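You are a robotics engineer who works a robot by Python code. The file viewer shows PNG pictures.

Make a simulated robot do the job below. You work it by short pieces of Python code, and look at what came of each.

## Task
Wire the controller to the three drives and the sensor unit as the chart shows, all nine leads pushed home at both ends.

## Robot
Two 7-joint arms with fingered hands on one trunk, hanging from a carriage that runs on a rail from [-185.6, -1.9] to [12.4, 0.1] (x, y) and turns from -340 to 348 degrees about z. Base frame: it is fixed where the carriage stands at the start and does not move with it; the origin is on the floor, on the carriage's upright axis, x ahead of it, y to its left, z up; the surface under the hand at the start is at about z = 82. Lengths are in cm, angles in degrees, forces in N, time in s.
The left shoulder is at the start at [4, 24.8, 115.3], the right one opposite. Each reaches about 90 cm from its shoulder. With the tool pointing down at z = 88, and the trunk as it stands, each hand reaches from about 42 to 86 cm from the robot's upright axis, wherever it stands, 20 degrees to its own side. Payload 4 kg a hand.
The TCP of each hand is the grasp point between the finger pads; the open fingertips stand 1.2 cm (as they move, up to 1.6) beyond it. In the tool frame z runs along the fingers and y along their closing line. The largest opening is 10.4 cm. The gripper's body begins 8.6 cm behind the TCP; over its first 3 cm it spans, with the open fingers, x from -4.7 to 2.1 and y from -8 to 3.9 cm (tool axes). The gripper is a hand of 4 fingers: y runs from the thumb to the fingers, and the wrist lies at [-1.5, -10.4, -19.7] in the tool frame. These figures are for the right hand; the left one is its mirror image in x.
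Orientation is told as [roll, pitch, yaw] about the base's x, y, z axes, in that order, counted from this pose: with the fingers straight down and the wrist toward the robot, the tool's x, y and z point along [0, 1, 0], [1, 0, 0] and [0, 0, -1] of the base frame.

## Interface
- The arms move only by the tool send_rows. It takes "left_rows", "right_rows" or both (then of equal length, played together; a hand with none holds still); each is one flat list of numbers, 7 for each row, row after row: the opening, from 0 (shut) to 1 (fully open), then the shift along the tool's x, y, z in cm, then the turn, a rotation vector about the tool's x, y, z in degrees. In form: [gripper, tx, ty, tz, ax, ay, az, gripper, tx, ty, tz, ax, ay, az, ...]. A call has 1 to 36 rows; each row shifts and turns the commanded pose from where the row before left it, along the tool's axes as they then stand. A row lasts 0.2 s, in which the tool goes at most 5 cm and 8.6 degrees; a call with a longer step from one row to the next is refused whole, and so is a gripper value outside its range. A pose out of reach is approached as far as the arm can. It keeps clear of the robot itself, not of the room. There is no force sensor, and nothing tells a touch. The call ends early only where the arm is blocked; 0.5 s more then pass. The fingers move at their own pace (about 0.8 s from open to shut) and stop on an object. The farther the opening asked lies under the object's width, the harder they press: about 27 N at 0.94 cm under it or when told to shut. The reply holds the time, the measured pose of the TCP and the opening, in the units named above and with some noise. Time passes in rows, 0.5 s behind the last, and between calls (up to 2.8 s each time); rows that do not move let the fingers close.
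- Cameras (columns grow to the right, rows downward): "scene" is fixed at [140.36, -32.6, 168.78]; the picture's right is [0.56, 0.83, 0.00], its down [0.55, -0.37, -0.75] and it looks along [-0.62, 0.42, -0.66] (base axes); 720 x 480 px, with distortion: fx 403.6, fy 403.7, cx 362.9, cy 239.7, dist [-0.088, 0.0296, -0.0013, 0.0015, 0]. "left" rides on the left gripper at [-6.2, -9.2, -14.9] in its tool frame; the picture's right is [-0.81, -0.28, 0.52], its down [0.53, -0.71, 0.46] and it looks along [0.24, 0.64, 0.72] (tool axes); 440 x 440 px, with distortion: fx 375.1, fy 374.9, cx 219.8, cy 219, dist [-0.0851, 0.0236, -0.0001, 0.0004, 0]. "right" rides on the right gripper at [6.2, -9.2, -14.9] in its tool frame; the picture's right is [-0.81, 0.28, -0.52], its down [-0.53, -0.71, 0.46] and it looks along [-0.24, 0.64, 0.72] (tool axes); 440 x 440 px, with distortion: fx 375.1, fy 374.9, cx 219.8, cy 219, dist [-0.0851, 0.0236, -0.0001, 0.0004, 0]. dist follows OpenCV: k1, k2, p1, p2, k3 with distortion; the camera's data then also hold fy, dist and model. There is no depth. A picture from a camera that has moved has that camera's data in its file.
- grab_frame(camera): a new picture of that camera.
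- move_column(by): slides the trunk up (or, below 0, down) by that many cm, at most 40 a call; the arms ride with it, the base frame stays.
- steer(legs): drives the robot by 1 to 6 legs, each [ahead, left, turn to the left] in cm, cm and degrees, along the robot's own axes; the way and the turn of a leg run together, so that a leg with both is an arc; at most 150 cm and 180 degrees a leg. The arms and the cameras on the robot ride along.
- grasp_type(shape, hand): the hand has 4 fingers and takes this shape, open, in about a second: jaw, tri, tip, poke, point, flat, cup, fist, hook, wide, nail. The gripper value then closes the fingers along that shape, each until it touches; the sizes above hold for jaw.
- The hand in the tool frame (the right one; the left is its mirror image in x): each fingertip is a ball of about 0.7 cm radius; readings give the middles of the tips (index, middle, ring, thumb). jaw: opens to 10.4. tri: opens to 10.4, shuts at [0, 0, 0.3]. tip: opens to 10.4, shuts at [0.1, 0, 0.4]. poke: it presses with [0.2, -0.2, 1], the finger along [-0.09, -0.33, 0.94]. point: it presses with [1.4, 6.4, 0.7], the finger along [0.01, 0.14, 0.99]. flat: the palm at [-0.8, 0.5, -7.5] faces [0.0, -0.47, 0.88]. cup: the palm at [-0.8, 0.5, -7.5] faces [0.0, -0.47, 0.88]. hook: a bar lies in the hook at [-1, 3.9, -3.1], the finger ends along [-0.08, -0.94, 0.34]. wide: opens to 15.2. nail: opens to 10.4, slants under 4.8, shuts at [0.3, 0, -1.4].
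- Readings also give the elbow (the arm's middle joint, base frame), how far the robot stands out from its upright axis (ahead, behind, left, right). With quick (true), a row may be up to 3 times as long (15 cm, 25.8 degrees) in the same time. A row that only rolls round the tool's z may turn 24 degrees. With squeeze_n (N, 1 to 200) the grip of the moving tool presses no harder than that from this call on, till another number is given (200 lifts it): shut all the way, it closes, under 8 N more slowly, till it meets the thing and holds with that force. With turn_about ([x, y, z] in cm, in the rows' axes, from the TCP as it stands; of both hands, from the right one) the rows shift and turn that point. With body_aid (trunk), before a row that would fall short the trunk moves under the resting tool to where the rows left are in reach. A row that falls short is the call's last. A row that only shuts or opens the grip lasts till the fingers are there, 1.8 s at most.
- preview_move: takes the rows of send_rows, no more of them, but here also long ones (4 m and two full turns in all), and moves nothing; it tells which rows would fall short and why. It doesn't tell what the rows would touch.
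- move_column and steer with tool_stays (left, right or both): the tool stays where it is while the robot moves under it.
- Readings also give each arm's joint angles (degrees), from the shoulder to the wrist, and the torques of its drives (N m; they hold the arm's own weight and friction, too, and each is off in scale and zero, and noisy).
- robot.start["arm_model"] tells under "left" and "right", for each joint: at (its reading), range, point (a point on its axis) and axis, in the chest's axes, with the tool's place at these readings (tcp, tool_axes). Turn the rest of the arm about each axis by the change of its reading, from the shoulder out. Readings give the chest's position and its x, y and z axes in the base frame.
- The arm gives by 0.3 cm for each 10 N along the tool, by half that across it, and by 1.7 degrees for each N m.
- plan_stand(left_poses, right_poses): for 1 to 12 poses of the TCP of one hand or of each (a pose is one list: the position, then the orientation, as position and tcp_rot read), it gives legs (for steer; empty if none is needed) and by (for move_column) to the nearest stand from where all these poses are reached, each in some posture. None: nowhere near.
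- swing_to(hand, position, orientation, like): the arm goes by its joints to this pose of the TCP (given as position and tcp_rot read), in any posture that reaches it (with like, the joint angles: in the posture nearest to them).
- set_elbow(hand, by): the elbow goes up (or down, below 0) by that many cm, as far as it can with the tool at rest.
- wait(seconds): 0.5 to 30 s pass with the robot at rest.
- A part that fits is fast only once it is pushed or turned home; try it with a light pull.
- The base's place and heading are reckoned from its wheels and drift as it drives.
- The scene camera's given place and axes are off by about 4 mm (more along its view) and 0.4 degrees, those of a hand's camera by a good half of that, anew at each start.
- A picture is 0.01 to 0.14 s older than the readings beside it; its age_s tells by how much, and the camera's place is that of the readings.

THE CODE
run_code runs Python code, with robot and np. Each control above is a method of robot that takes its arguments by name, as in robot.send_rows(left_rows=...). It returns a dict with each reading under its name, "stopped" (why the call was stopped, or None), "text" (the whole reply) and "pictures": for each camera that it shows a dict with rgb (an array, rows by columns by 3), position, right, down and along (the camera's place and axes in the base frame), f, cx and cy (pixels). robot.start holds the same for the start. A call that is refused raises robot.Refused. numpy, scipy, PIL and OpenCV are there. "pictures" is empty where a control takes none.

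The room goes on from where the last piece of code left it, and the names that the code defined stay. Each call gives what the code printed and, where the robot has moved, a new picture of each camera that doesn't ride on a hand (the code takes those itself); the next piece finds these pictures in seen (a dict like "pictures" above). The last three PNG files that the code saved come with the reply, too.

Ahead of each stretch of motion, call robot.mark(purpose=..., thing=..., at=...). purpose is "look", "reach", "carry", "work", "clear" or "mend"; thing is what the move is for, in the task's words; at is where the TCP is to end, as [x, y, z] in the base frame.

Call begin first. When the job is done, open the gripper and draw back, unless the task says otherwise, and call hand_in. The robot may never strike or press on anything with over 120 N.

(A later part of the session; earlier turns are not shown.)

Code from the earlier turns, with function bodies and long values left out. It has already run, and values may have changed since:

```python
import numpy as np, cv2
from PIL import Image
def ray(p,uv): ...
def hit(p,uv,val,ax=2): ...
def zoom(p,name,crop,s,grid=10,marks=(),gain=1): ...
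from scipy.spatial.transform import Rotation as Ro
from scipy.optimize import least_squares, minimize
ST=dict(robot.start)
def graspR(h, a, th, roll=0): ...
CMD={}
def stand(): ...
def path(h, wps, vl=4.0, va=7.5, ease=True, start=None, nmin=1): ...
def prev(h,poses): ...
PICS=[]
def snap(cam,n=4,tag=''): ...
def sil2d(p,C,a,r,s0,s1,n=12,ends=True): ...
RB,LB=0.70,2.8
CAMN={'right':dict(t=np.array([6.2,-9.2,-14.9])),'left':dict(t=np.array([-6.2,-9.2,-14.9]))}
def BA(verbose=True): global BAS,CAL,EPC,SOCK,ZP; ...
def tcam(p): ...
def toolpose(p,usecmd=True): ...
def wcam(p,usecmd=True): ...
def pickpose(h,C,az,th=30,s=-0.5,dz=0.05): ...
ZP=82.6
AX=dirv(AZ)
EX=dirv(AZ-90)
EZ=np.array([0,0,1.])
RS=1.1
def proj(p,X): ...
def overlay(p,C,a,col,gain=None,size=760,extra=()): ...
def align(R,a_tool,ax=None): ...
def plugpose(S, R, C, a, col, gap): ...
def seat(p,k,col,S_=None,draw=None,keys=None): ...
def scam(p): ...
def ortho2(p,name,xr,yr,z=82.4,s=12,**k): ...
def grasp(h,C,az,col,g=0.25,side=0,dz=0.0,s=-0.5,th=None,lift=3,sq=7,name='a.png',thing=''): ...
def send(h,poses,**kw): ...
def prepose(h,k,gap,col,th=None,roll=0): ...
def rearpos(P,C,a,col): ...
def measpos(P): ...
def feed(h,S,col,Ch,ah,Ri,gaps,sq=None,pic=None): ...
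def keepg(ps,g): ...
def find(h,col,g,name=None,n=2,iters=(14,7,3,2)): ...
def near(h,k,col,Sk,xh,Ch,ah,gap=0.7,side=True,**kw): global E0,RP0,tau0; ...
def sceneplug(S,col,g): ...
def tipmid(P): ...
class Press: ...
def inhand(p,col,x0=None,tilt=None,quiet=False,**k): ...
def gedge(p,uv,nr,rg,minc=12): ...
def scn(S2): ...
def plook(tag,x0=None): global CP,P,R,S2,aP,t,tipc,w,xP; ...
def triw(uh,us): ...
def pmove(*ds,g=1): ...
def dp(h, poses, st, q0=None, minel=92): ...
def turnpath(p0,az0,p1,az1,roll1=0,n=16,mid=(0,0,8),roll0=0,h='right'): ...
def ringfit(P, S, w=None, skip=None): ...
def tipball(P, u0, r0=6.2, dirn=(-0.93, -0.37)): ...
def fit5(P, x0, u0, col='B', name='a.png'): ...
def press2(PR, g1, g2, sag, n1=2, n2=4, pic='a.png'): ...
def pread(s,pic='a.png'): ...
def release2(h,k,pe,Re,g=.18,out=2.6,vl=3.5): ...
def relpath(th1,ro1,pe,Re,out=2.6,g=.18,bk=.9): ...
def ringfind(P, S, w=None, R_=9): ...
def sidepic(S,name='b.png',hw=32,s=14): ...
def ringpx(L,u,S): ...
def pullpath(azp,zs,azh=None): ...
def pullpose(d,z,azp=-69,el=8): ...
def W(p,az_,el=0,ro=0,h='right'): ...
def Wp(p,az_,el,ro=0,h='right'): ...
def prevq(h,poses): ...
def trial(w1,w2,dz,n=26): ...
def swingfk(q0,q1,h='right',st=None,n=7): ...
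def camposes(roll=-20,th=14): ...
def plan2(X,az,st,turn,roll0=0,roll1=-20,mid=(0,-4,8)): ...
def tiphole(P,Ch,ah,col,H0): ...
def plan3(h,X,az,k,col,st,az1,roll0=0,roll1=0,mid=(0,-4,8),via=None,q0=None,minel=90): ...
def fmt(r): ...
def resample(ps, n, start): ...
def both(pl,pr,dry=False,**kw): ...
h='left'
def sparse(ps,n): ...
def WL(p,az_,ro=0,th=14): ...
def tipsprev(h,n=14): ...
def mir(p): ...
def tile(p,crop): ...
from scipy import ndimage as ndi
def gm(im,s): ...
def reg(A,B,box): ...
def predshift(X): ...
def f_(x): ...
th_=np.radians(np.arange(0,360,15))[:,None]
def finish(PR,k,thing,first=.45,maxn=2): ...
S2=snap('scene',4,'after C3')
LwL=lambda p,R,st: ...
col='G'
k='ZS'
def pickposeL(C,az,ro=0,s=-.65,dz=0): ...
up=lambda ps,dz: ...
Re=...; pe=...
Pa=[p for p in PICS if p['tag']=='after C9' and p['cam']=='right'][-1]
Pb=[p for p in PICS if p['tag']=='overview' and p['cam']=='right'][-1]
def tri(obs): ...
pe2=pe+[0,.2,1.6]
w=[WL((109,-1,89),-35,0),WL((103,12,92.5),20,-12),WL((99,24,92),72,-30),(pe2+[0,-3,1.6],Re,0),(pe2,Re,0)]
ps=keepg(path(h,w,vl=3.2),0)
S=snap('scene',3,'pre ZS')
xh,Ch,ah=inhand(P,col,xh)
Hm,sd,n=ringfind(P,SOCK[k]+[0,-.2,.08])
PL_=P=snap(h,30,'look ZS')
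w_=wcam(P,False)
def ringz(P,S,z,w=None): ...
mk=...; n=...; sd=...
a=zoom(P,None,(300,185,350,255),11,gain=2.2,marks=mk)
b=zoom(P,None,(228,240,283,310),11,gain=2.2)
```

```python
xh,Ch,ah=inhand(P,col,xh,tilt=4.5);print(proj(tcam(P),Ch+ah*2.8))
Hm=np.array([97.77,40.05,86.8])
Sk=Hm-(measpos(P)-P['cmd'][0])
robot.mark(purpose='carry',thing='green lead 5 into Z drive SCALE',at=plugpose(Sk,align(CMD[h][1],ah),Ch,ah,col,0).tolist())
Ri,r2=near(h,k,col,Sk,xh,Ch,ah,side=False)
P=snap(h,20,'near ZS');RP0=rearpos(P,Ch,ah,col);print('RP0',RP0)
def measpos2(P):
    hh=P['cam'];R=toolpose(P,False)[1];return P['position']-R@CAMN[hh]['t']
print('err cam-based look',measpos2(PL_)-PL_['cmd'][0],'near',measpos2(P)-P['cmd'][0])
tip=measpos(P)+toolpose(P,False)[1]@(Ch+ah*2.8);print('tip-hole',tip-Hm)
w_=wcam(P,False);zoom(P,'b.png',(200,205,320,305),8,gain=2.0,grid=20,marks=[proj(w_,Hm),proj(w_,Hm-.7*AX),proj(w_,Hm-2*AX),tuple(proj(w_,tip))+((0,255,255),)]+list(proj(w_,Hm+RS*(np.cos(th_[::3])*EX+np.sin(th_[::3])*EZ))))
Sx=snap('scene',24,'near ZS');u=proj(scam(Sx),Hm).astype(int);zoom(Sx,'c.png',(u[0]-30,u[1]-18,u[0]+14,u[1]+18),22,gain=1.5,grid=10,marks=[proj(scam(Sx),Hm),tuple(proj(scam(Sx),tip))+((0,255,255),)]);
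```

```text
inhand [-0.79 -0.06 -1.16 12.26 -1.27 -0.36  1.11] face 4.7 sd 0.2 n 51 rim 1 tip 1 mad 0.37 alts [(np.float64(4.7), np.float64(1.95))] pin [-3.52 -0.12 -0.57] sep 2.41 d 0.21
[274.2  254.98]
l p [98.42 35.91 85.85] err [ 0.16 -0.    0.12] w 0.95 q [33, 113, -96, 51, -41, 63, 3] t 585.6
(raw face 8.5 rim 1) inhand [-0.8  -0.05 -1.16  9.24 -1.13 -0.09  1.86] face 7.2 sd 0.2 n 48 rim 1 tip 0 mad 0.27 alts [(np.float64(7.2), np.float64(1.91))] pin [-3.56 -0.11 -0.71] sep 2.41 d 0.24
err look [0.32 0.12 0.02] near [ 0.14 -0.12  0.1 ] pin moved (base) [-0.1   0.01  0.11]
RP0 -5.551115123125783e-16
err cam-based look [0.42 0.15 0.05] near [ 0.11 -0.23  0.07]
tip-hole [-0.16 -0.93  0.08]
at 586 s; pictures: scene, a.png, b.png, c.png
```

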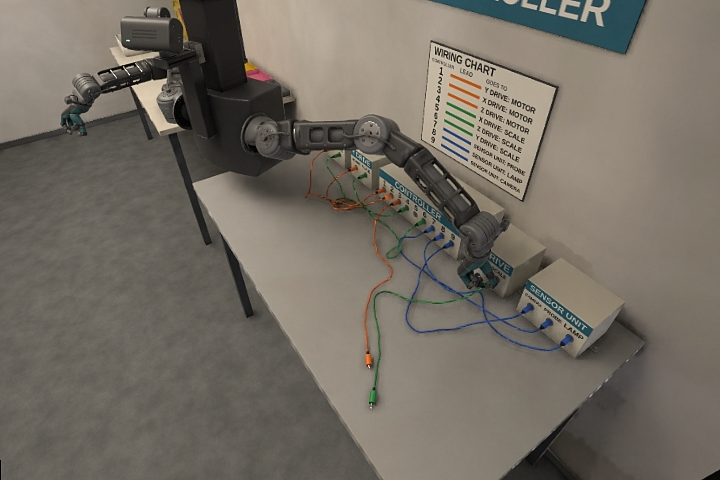

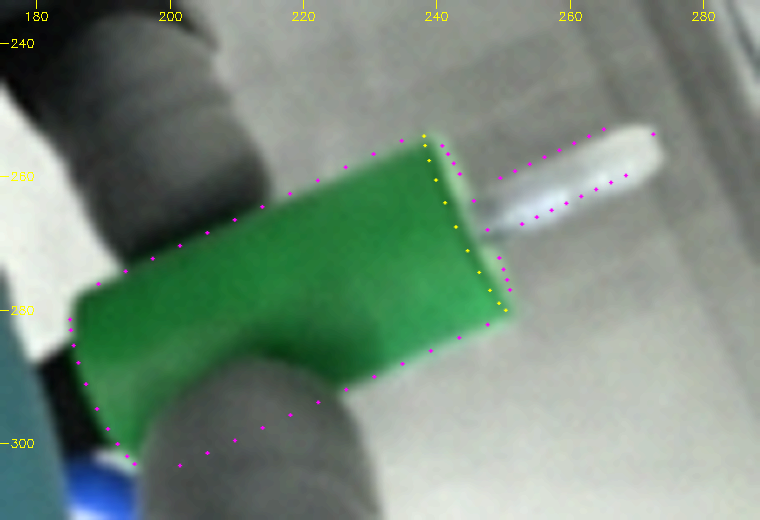

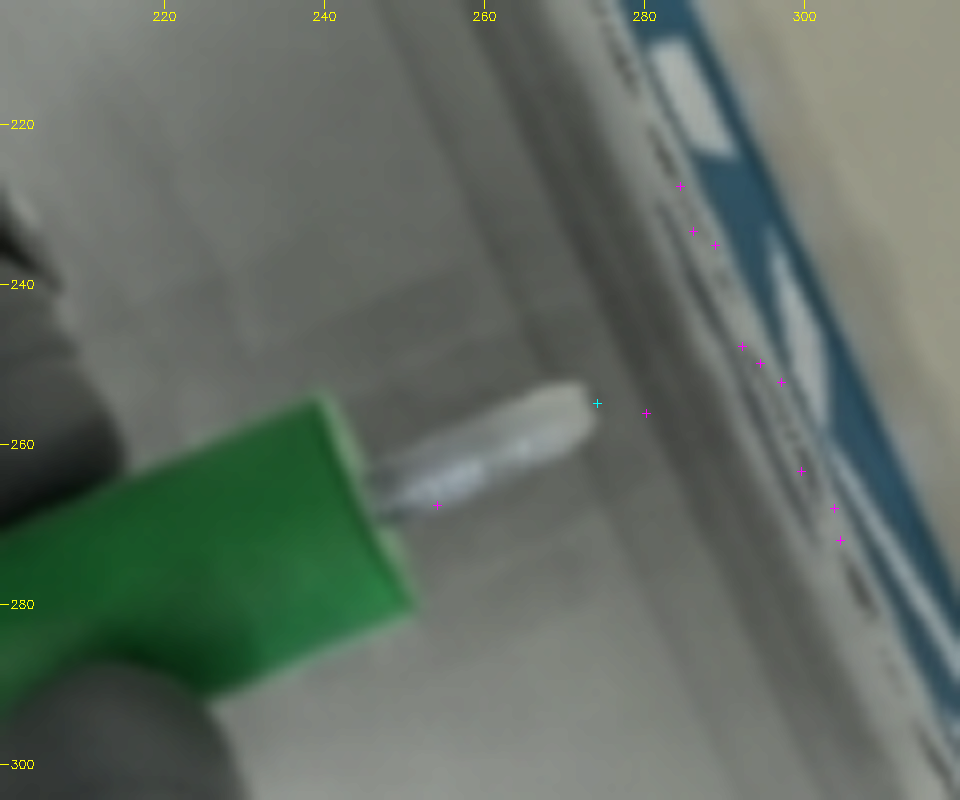

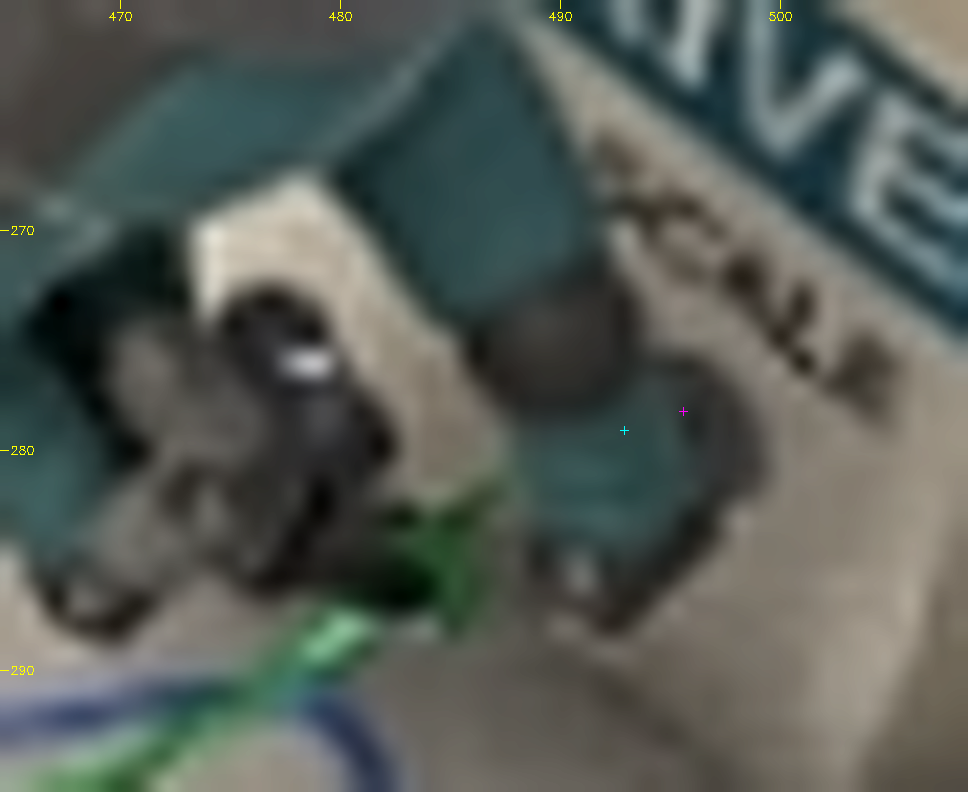

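```python
zoom(P,'a.png',(262,220,316,284),14,gain=2.4,grid=5)
g_=P['rgb'].astype(float).mean(2)
# darkness along the sliver
p0_=np.array([291.5,251.]);t_=np.array([19.5,42.]);t_/=np.linalg.norm(t_);n_=np.array([t_[1],-t_[0]])
ss=np.arange(-30,31,2.);cs=np.arange(-5,5.1,1.)
M=np.array([[ndi.map_coordinates(g_,(p0_+s*t_+c*n_)[::-1,None],order=1)[0] for c in cs] for s in ss])
for s,m in zip(ss,M): print('%4d'%s,np.round(m).astype(int))
```

```text
-30 [36 39 45 54 60 63 66 63 56 62 66]
 -28 [37 40 46 53 58 63 65 61 51 56 65]
 -26 [37 39 45 53 59 62 64 61 52 57 64]
 -24 [37 40 46 54 58 59 62 63 60 62 62]
 -22 [37 40 46 53 55 51 55 61 58 62 60]
 -20 [37 40 46 54 56 49 54 60 58 61 62]
 -18 [37 40 46 55 57 48 54 61 60 62 63]
 -16 [37 40 47 54 54 48 54 63 65 65 64]
 -14 [36 39 47 53 49 45 52 62 66 66 63]
 -12 [36 39 46 52 48 41 48 59 58 61 60]
 -10 [36 40 47 53 50 42 47 60 59 61 59]
  -8 [36 42 50 57 54 43 48 63 66 66 61]
  -6 [38 44 53 60 57 46 51 64 70 71 64]
  -4 [39 44 53 62 61 51 53 63 70 71 64]
  -2 [38 42 51 59 59 51 51 57 64 68 62]
   0 [38 41 48 56 57 51 51 53 57 67 62]
   2 [38 41 48 55 55 48 50 57 57 65 60]
   4 [38 43 50 56 53 44 48 58 56 62 59]
   6 [38 43 52 58 53 42 50 57 55 60 57]
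   8 [39 44 54 62 55 46 52 56 55 60 59]
  10 [42 46 55 62 55 48 55 58 55 61 61]
  12 [42 46 54 60 54 48 56 60 55 60 61]
  14 [42 46 54 58 53 48 54 58 48 55 59]
  16 [42 46 52 56 52 46 52 54 48 59 58]
  18 [43 46 52 57 53 45 53 54 56 62 57]
  20 [42 45 52 59 56 48 54 60 65 67 58]
  22 [44 47 54 61 59 55 61 67 69 67 57]
  24 [43 48 55 60 61 60 64 68 69 66 57]
  26 [45 48 55 61 64 65 66 64 64 67 56]
  28 [44 47 55 62 66 68 66 58 55 63 53]
  30 [45 48 54 60 64 66 64 49 48 59 52]
at 586 s; pictures: a.png
```

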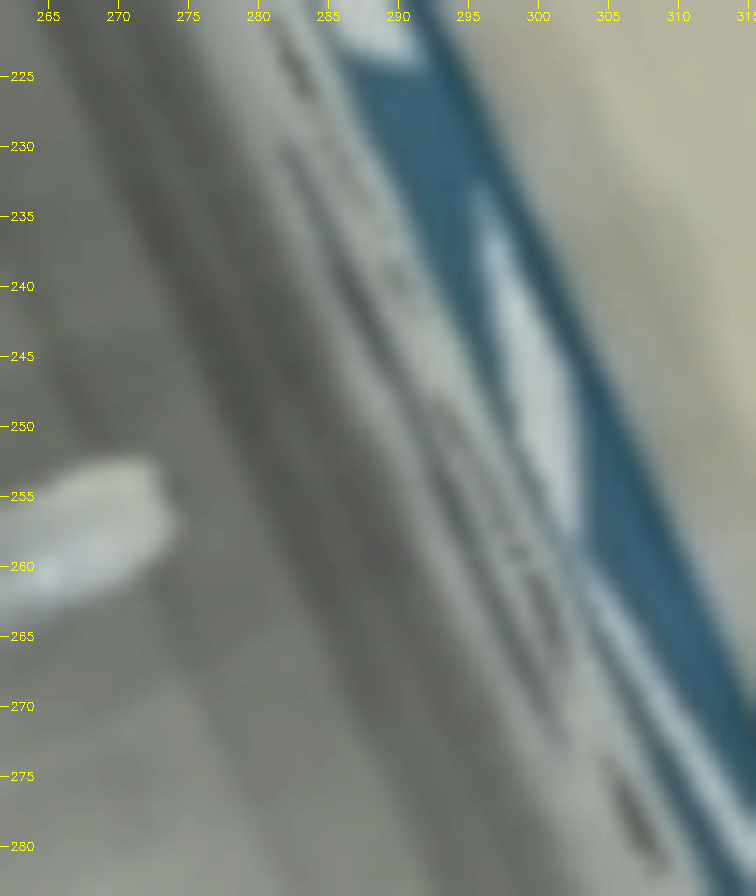

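```python
o0=np.array([.10,0,-.1]);Sk=Sk+.12*AX;E0=measpos(P)-P['cmd'][0];E0[1]=-.05;H2=Sk+o0+E0;print(H2)
robot.mark(purpose='work',thing='push green lead 5 home in Z drive SCALE',at=plugpose(Sk,Ri,Ch,ah,col,-1.4).tolist())
d,F=feed(h,Sk+o0,col,Ch,ah,Ri,(.4,.05,-.25,-.5));print(d,F)
P=snap(h,8,'feed');zoom(P,'b.png',(160,200,300,320),7,gain=2.0,grid=20,marks=list(sil2d(tcam(P),Ch,ah,RB,-LB/2,LB/2)[0]))
PR=Press(h,col,Sk,Ch,ah,Ri,PL_,-.5,zt=.28);PR.Sm=H2;PR.o=o0;PR.e=PR.lat(P);print(PR.e, rearpos(P,Ch,ah,col)-RP0)
```

```text
[97.69 40.   86.78]
l p [98.51 37.03 85.71] err [ 0.16 -0.2   0.08] w 0.95 q [35, 112, -98, 48, -40, 64, 1] t 586.8
force [-0.2 -2.8  0.8] cmd depth 0.50 lag -0.14 shift -0.06 -> depth 0.30 of 1.40
0.30218527381307553 -2.7714424633456596
[ 0.11  0.   -0.02] -0.06000000000000005
at 587 s; pictures: scene, b.png
```

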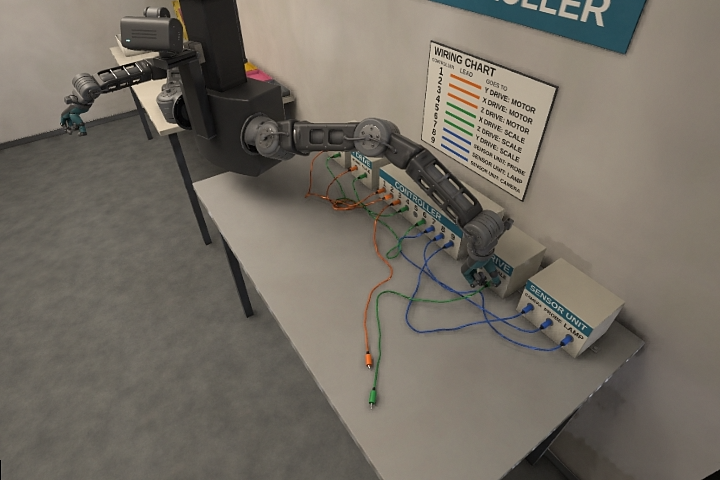

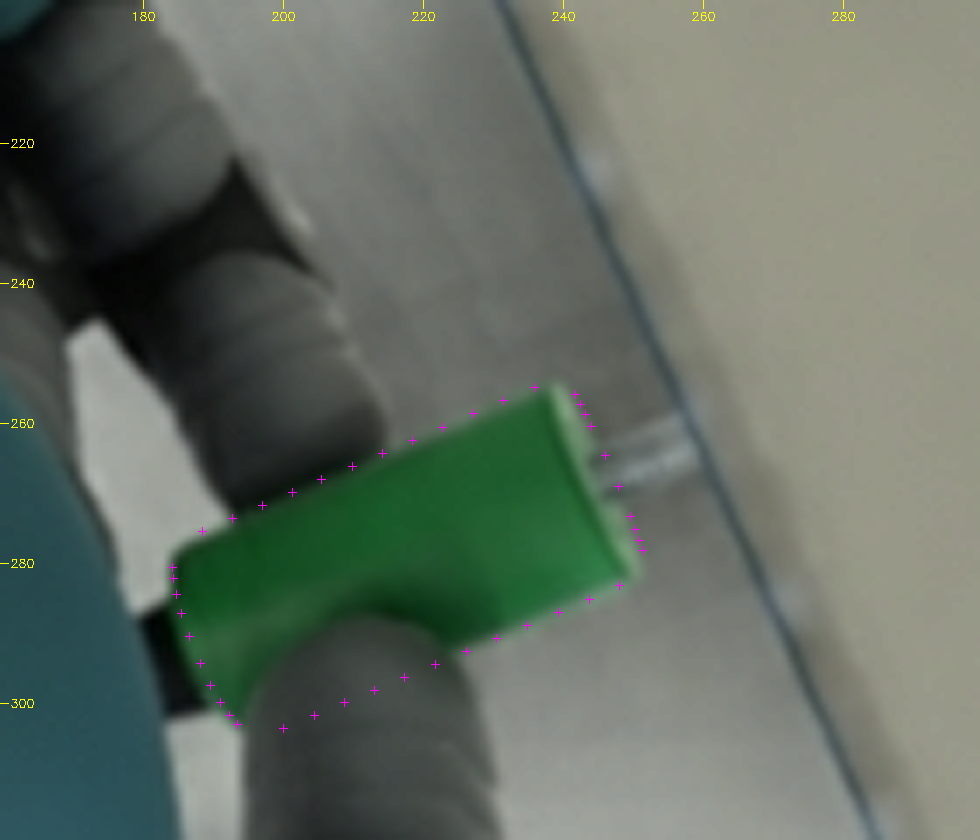

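```python
PR.zt=.38;PR.slip=.06
PR.go(-2.4,np.array([-.11,0,.21]),n=4,sq=200,pic=None);print(PR.F)
P=snap(h,6,'feed');zoom(P,'b.png',(160,200,300,320),7,gain=2.0,grid=20,marks=list(sil2d(tcam(P),PR.Ch-PR.slip*PR.ah,PR.ah,RB,-LB/2,LB/2)[0]));
```

```text
l p [98.43 38.09 85.6 ] err [ 0.21 -1.04 -0.24] w 0.74 q [36, 111, -101, 45, -38, 64, -2] t 587.9
force [ -1.4 -19.3   5.3] cmd 2.40 lag -1.08 sh -0.41 -> depth 0.91 of 1.40 lateral [ 0.    0.   -0.21] sep 2.20
-19.327079679658343
at 588 s; pictures: scene, b.png
```

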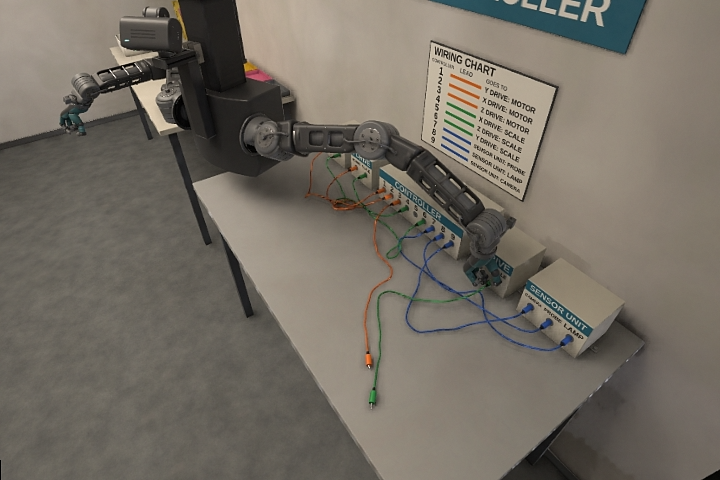

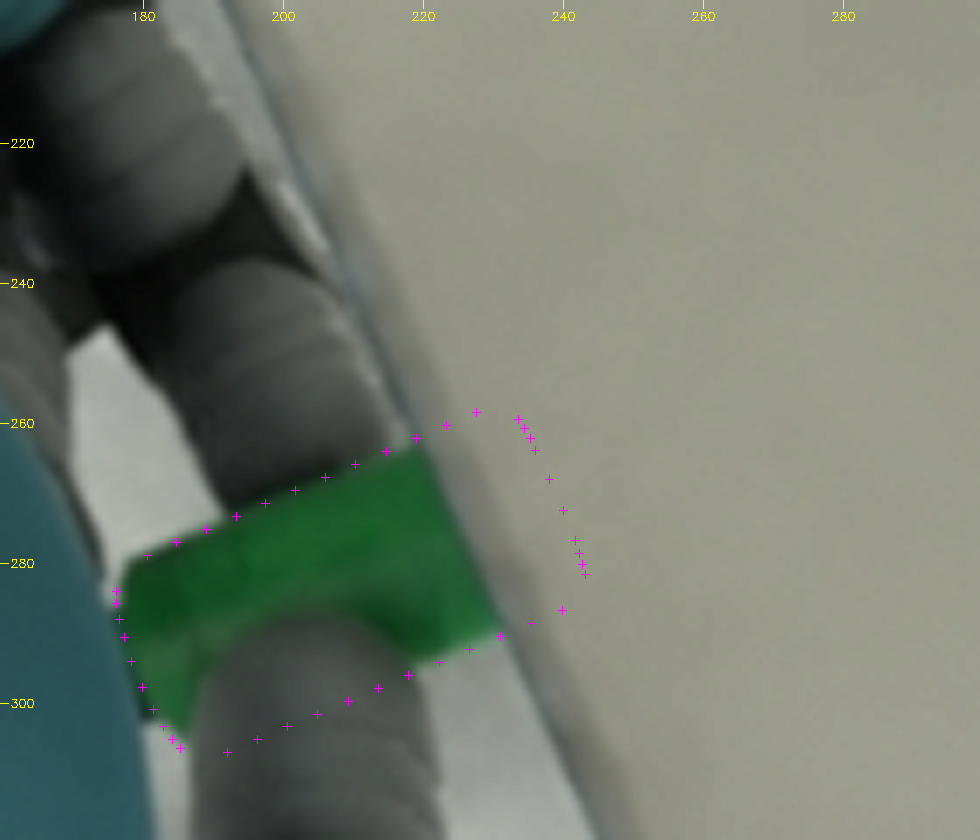

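```python
PR.go(PR.g-.05,np.array([-.02,0,.32]),n=2,pic=None);print(PR.F)
P=snap(h,6,'feed');zoom(P,'b.png',(160,200,300,320),7,gain=2.0,grid=20,marks=list(sil2d(tcam(P),PR.Ch-PR.slip*PR.ah,PR.ah,RB,-LB/2,LB/2)[0]));
```

```text
l p [98.37 38.12 85.88] err [ 0.17 -1.06 -0.28] w 0.7 q [36, 111, -101, 45, -38, 65, -2] t 588.7
force [ -1.3 -17.7   1.3] cmd 2.45 lag -1.08 sh -0.46 -> depth 0.91 of 1.40 lateral [-0.03  0.   -0.02] sep 2.22
-17.69264862923243
at 589 s; pictures: scene, b.png
```

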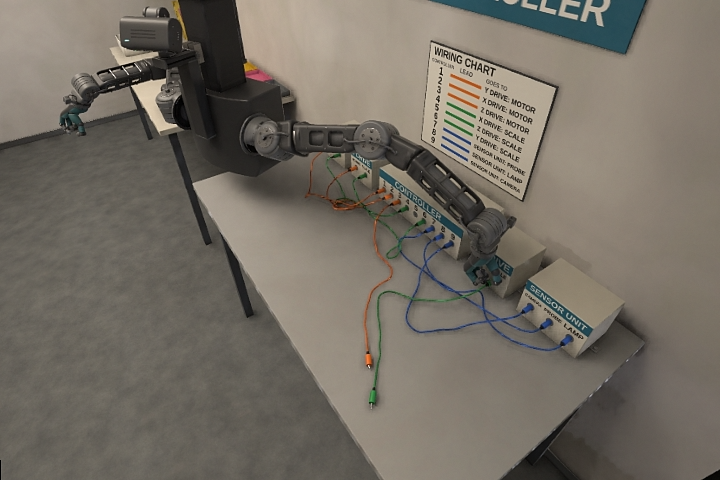

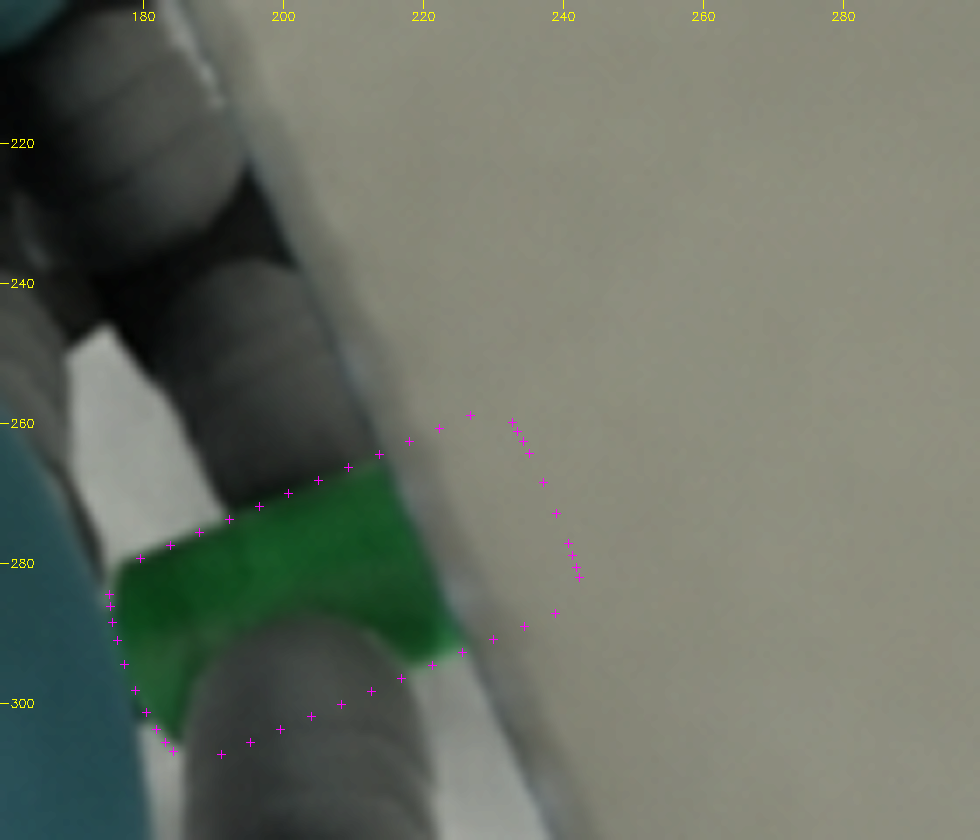

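```python
def edgey(P,z=94.0,vs=(225,235,245,255),u0=None):
    # y of the box's top front edge (teal line), from the picture
    w=wcam(P,False);im=P['rgb'].astype(float);out=[]
    for v in vs:
        t=im[v,:,2]-im[v,:,0];lo,hi=u0;j=lo+np.argmax(t[lo:hi]);out.append(hit(w,np.array([j*1.,v]),z))
    return np.array(out)
fe=[p for p in PICS if p['cam']=='left' and p['tag']=='feed']
for p in fe[-12:]:
    R=toolpose(p,False)[1];t=measpos(p);rv_=Ro.from_matrix(R@p['cmd'][1].T).as_rotvec(degrees=True)
    print(np.round(p['cmd'][0],2),'meas',t,'rot err',rv_,'tips',p['tips'][[0,3]].mean(0),'tipmid',tipmid(p))
w=wcam(P,False);print('edge now',hit(w,np.array([214.,264]),94.0),'rear',measpos(P)+toolpose(P,False)[1]@(PR.Ch-(PR.slip+1.4)*PR.ah))
p=fe[-5];w=wcam(p,False);print('edge at feed',hit(w,np.array([259.5,264]),94.0),np.round(p['cmd'][0],2),'rear',measpos(p)+toolpose(p,False)[1]@(PR.Ch-(.06+1.4)*PR.ah))
p=[q for q in fe if abs(q['cmd'][0][0]-54)<1][-1];w=wcam(p,False);print('C3 flush edge',hit(w,np.array([211.,264]),94.0),'rear',measpos(p)+toolpose(p,False)[1]@np.array([-.8+1.72*.98,0,-1.1-1.72*.2]))
Sx=snap('scene',12,'press ZS');u=proj(scam(Sx),Hm).astype(int);zoom(Sx,'c.png',(u[0]-60,u[1]-60,u[0]+30,u[1]+25),11,gain=1.5,grid=10);
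```

```text
[54.12 38.68 85.94] meas [53.93 37.87 85.68] rot err [-0.52  0.06  0.24] tips [-0.1  -0.09 -1.57] tipmid [53.8  37.67 87.24]
[54.12 38.68 85.94] meas [53.93 37.87 85.68] rot err [-0.52  0.06  0.24] tips [-0.1  -0.09 -1.57] tipmid [53.8  37.67 87.24]
[54.15 39.13 86.01] meas [53.93 38.08 85.6 ] rot err [-0.61  0.1   0.32] tips [-0.1  -0.09 -1.57] tipmid [53.8  37.89 87.16]
[54.17 39.43 86.1 ] meas [53.92 38.14 85.66] rot err [-0.7   0.15  0.5 ] tips [-0.1  -0.05 -1.58] tipmid [53.75 37.93 87.23]
[54.06 37.48 85.65] meas [53.92 37.81 85.63] rot err [-0.14  0.    0.22] tips [-0.3  -0.11 -1.55] tipmid [53.81 37.8  87.21]
[54.06 37.48 85.65] meas [53.92 37.81 85.63] rot err [-0.14  0.    0.22] tips [-0.3  -0.11 -1.55] tipmid [53.81 37.8  87.21]
[98.35 37.23 85.63] meas [98.58 37.05 85.75] rot err [ 0.01 -0.06 -0.13] tips [-0.32 -0.14 -1.5 ] tipmid [97.66 37.04 86.98]
[98.35 37.23 85.63] meas [98.58 37.05 85.75] rot err [ 0.01 -0.06 -0.13] tips [-0.32 -0.14 -1.5 ] tipmid [97.66 37.04 86.98]
[98.22 39.13 85.84] meas [98.45 38.   85.63] rot err [-0.56  0.05 -0.2 ] tips [-0.19 -0.1  -1.57] tipmid [97.48 37.86 86.87]
[98.22 39.13 85.84] meas [98.45 38.   85.63] rot err [-0.56  0.05 -0.2 ] tips [-0.19 -0.1  -1.57] tipmid [97.48 37.86 86.87]
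[98.2  39.18 86.16] meas [98.36 38.05 85.87] rot err [-0.49  0.03 -0.04] tips [-0.15 -0.11 -1.5 ] tipmid [97.44 37.88 87.05]
[98.2  39.18 86.16] meas [98.36 38.05 85.87] rot err [-0.49  0.03 -0.04] tips [-0.15 -0.11 -1.5 ] tipmid [97.44 37.88 87.05]
edge now [96.36 39.87 94.  ] rear [97.61 36.72 86.93]
edge at feed [97.02 39.92 94.  ] [98.35 37.23 85.63] rear [97.82 36.11 86.81]
C3 flush edge [57.17 39.55 94.  ] rear [53.81 36.66 86.87]
at 589 s; pictures: c.png
```

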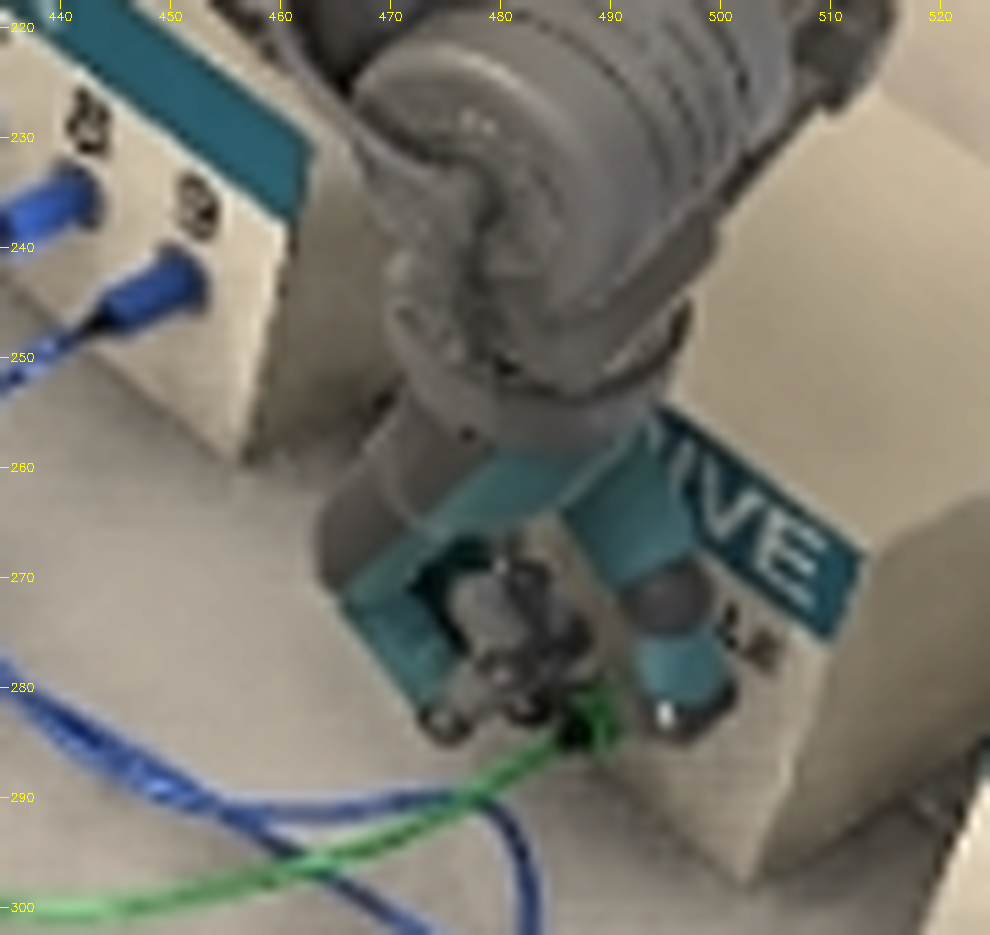

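```python
PR.Sm=PR.Sm+[0,0,.08]
PR.go(PR.g-.25,np.array([-.03,0,.2]),n=2,pic=None);print(PR.F)
P=snap(h,6,'feed');zoom(P,'b.png',(160,200,300,320),7,gain=2.0,grid=20,marks=list(sil2d(tcam(P),PR.Ch-PR.slip*PR.ah,PR.ah,RB,-LB/2,LB/2)[0]));
```

```text
l p [98.28 38.43 85.92] err [ 0.12 -1.   -0.44] w 0.62 q [37, 111, -102, 44, -38, 65, -2] t 589.3
force [  0.8 -14.4  -0.9] cmd 2.70 lag -0.91 sh -0.42 -> depth 1.37 of 1.40 lateral [-0.06  0.    0.04] sep 2.22
-14.427285576730625
at 589 s; pictures: scene, b.png
```

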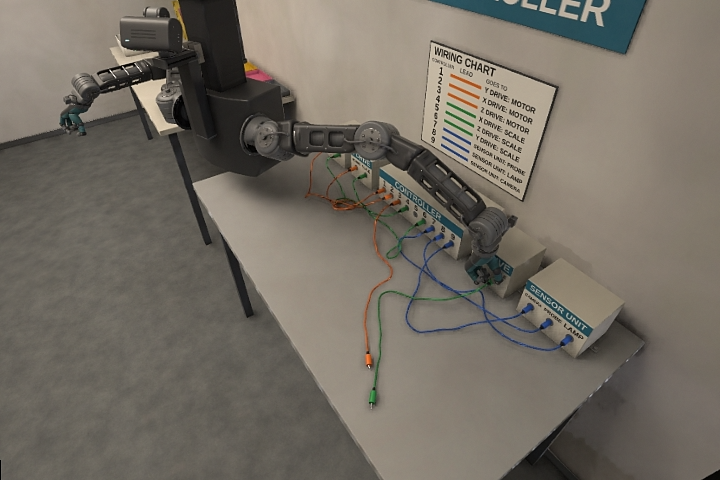

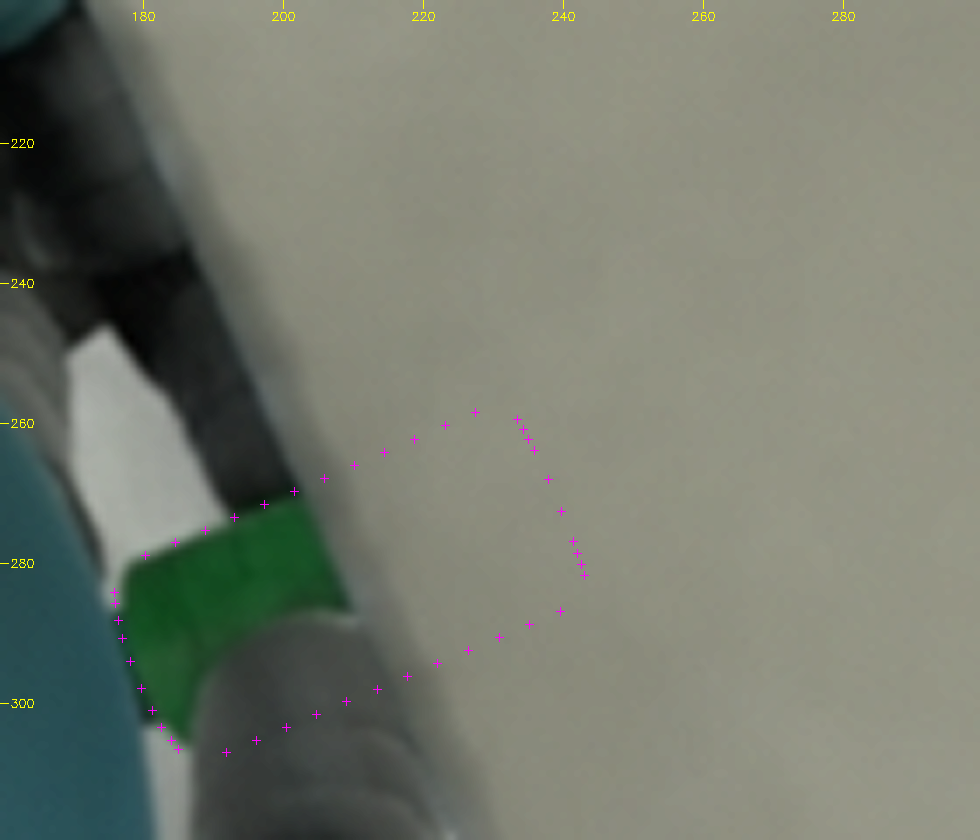

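```python
d0=PR.d;PR.go(PR.g-.3,np.array([0,0,.06]),n=1,pic=None);print(PR.F)
if PR.d-d0<.1:
    robot.mark(purpose='work',thing='light pull on green lead 5 at Z drive SCALE',at=(CMD[h][0]-1.9*AX).tolist())
    g=-(PR.d+PR.slip-.15-.62);PR.go(g,-PR.e*.5+(PR.lag-.35)*np.array([-.07,0,.3]),n=2,pic=None);print(PR.F)
P=snap(h,6,'feed');zoom(P,'b.png',(160,200,300,320),7,gain=2.0,grid=20,marks=list(sil2d(tcam(P),PR.Ch-PR.slip*PR.ah,PR.ah,RB,-LB/2,LB/2)[0]));
```

```text
l p [98.31 38.47 85.9 ] err [ 0.15 -1.26 -0.52] w 0.62 q [37, 111, -102, 44, -37, 65, -3] t 589.7
force [ -1.4 -18.    0.2] cmd 3.00 lag -1.24 sh -0.43 -> depth 1.33 of 1.40 lateral [-0.07  0.   -0.07] sep 2.14
-17.956668389595503
l p [98.46 38.12 86.13] err [0.13 0.39 0.15] w 0.54 q [35, 112, -99, 46, -39, 64, -1] t 590.5
force [ 0.4  4.7 -3. ] cmd 0.99 lag 0.48 sh -0.12 -> depth 1.35 of 1.40 lateral [0.07 0.   0.15] sep 2.25
4.653154185077378
at 590 s; pictures: scene, b.png
```

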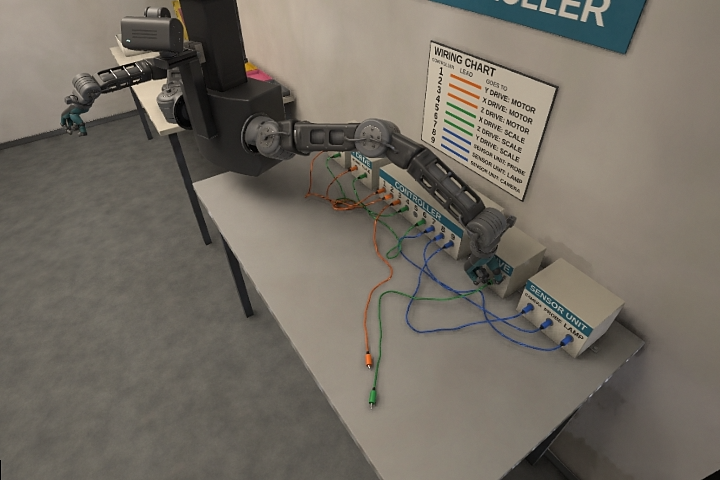

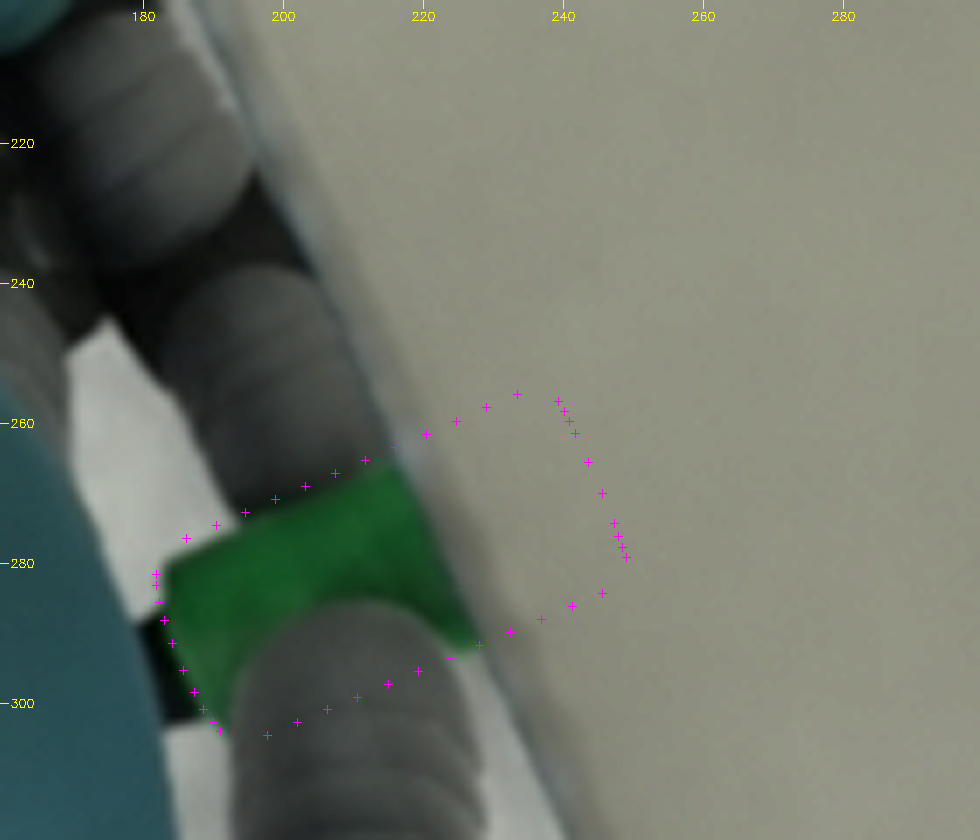

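```python
release2(h,k,CMD[h][0]+[-3,-6,6],graspR(h,AX,20,-28),g=.16)
P=snap(h,12,'after ZS')
HM_,sd,n=ringfind(P,np.array([91.36,39.97,86.85]));HM2,rr,mad=ringz(P,HM_,86.85);print('ZM',HM_,sd,HM2,rr)
seat(P,k,col,{k:HM2+6.43*EX-(measpos(P)-P['cmd'][0])},draw='b.png')
Image.fromarray(np.clip(cv2.resize(P['rgb'],(880,880),interpolation=cv2.INTER_CUBIC)*1.5,0,255).astype(np.uint8)).save('a.png')
S2=snap('scene',4,'after ZS');ortho2(S2,'c.png',(40,125),(-14,45),z=82.5,s=12);
```

```text
preview: 7 every row is in reach
l p [95.26 31.87 92.06] err [-0.07  0.14  0.08] w 1.64 q [20, 118, -78, 58, -50, 78, 15] t 592.3
ZM [91.29 40.12 86.59] [0.02 0.03 0.09] [91.34 40.04 86.85] 1.0880022975290966
seat ZS gap -0.10 [-0.5  11.26  0.03 -0.  ] n 44 mad 0.73 mean -0.05
at 592 s; pictures: scene, b.png, a.png, c.png
```

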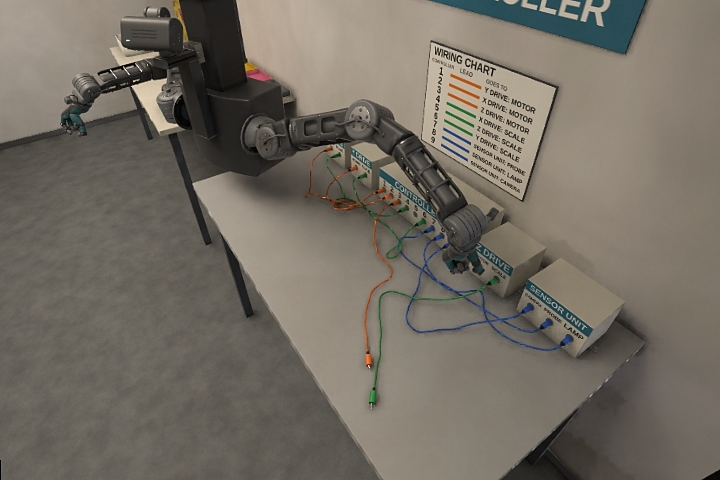

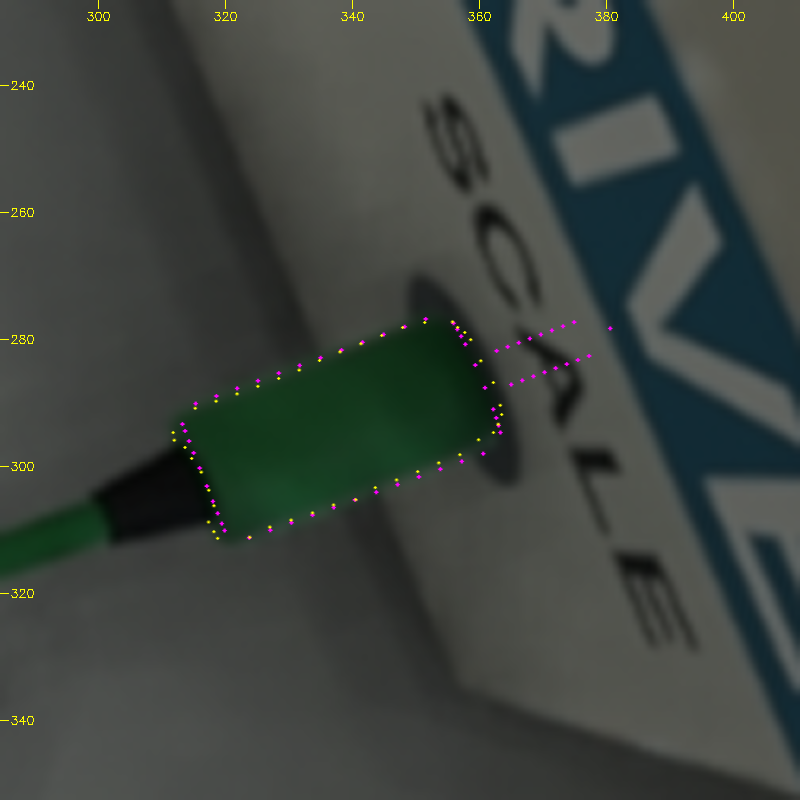

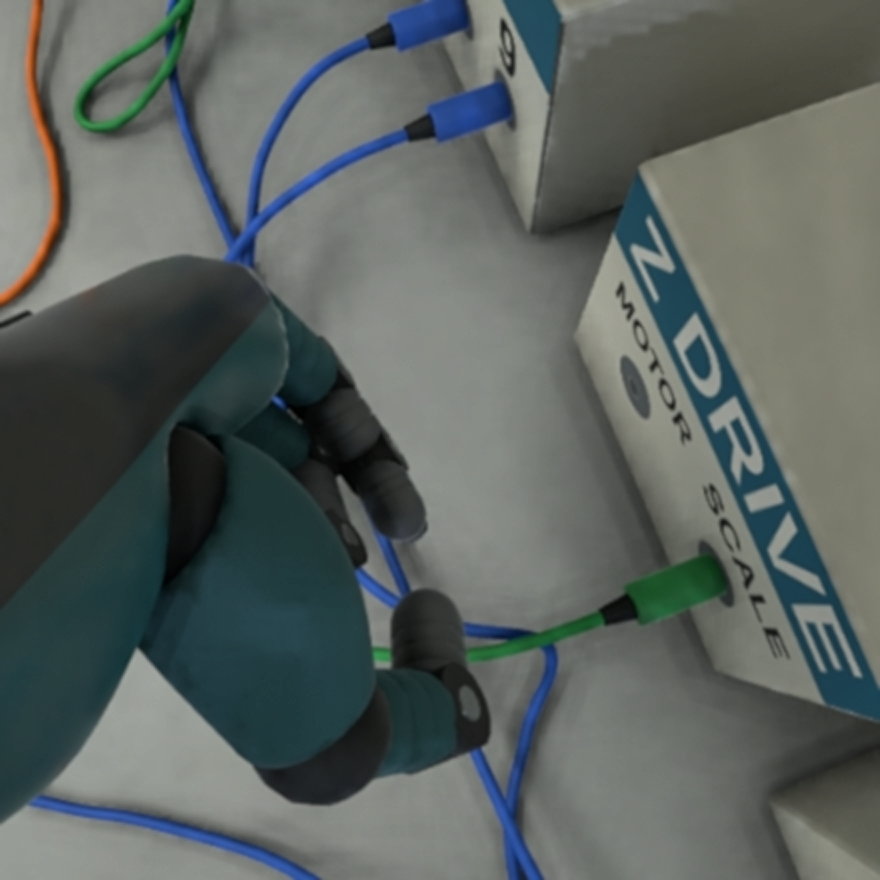

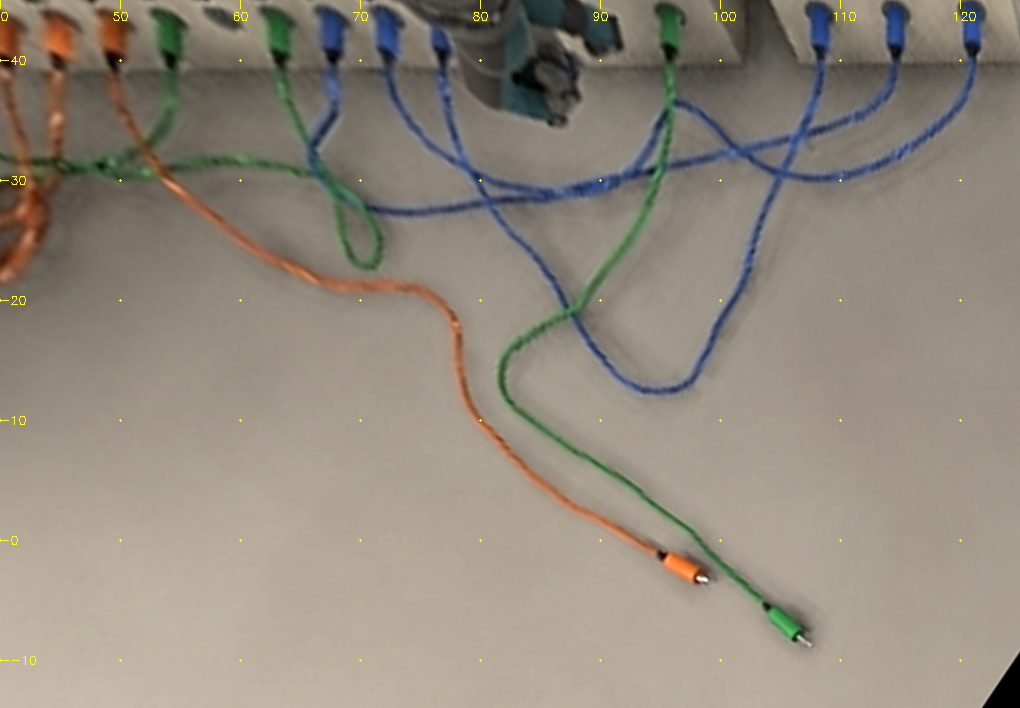

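```python
col='O';k='ZM';az=-32;X=sceneplug(S2,'O',[96.8,-2.3])
pp,Rg=pickpose(h,[X[0],X[1],ZP],az,th=14,s=-.65,dz=0)
pe,Re=prepose(h,k,3.5,col,14,roll=-22)
psr=keepg(path(h,[WL((96,18,94),45,-14),WL((96.5,3,90),-15,-2),(pp+[0,0,3],Rg,0)],vl=4.4,va=8),.21)
w=[WL((96,4,88.5),-10,0),WL((93,15,91),35,-8),WL((91.5,25,90.5),75,-18),(pe+[0,-3,1.8],Re,0),(pe+[0,0,.4],Re,0)]
pc=path(h,w,start=(pp+[0,0,3],Rg))
ok=prevq(h,sparse(psr,12)+[(pp,Rg,0)]+sparse(pc,18)+[(pe+AX*6.2,Re,0)]);print(ok,LwL(pe+AX*6.2,Re,stand()))
robot.mark(purpose='reach',thing='free plug of orange lead 3',at=pp.tolist())
if ok=='ok' and prev(h,psr):
    send(h,psr);C_,az,n=find(h,col,[X[0],X[1],az],'b.png',n=6)
```

```text
scene [96.79 -2.24 82.56]
ok 64.7162698808325
preview: 18 every row is in reach
l p [96.33 -1.92 84.08] err [-0.06 -0.01 -0.07] w 2.13 q [-5, 113, -34, 92, -107, 65, -40] t 596.3
plug [ 96.93  -2.1  -28.54] n 34 mad 0.15 mean -0.07
at 596 s; pictures: scene, b.png
```

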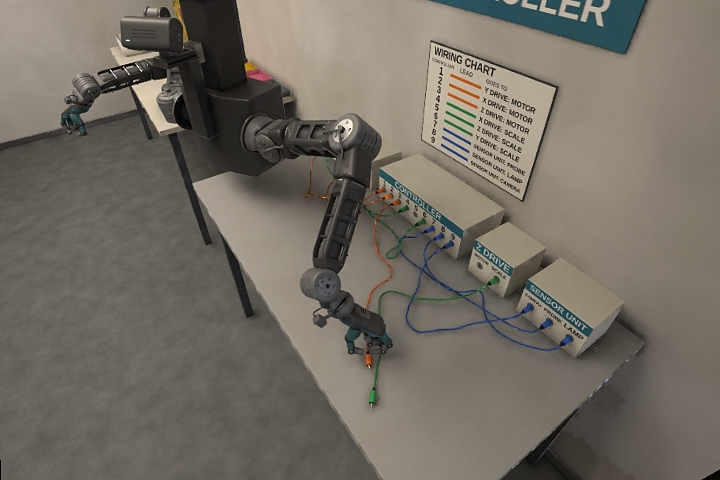

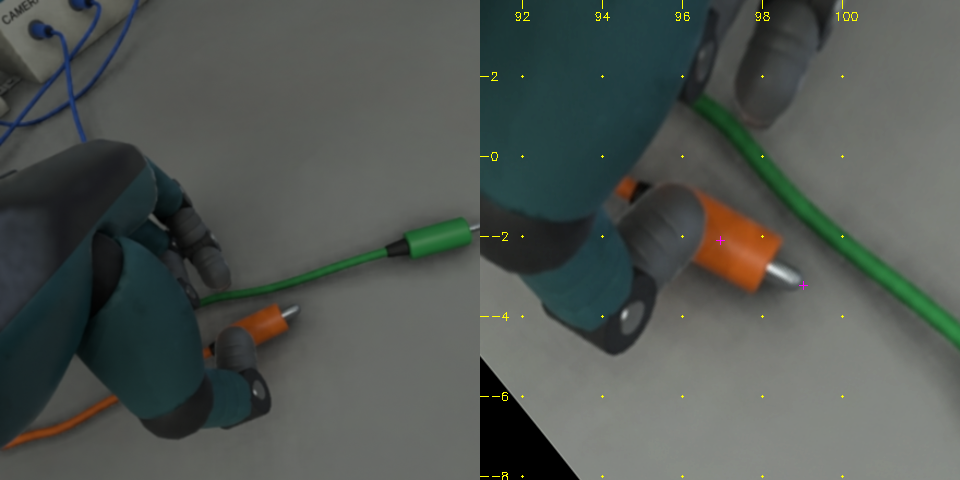

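```python
xh,Ch,ah=grasp(h,C_,az,col,g=.21,side=-.1,dz=0.0,s=-.65,thing='free plug of orange lead 3 to Z drive MOTOR')
P=snap(h,12,'lift')
for tl in (2,4): inhand(P,col,xh,tilt=tl)
```

```text
l p [96.5  -1.58 81.34] err [0.04 0.3  0.19] w 2.26 q [-10, 108, -29, 89, -110, 68, -37] t 597.3
down [-0.33  1.84 -1.52 -0.18 -1.89 -1.5 ] [ 5.05 13.05  5.51 -1.93  0.05 -0.81 -0.14]
l p [96.48 -1.82 81.44] err [0.02 0.06 0.29] w 1.83 q [-10, 108, -29, 89, -110, 68, -37] t 598.6
l p [96.4  -1.97 84.14] err [-0.06 -0.09 -0.01] w 0.26 q [-6, 111, -31, 90, -107, 68, -38] t 600.1
(raw face 2.0 rim 0) inhand [-1.57  0.19 -0.65 11.23  0.    0.    0.7 ] face 2.0 sd 0.3 n 0 rim 0 tip 0 mad -1.00 alts [(np.float64(2.0), np.float64(0.0))] pin [-3.88  0.19 -0.19] sep 1.58 d 0.52
inhand [-1.57  0.19 -0.65 11.23 -0.    0.    0.7 ] face 2.0 sd 0.3 n 0 rim 0 tip 0 mad -1.00 alts [(np.float64(2.0), np.float64(0.0))] pin [-3.88  0.19 -0.19] sep 1.58 d 0.52
inhand [-1.01  0.19 -0.78 11.08  0.    0.    0.7 ] face 4.0 sd 0.3 n 0 rim 0 tip 0 mad -1.00 alts [(np.float64(4.0), np.float64(0.0))] pin [-3.32  0.19 -0.33] sep 1.58 d 0.50
at 600 s; pictures: scene, a.png
```

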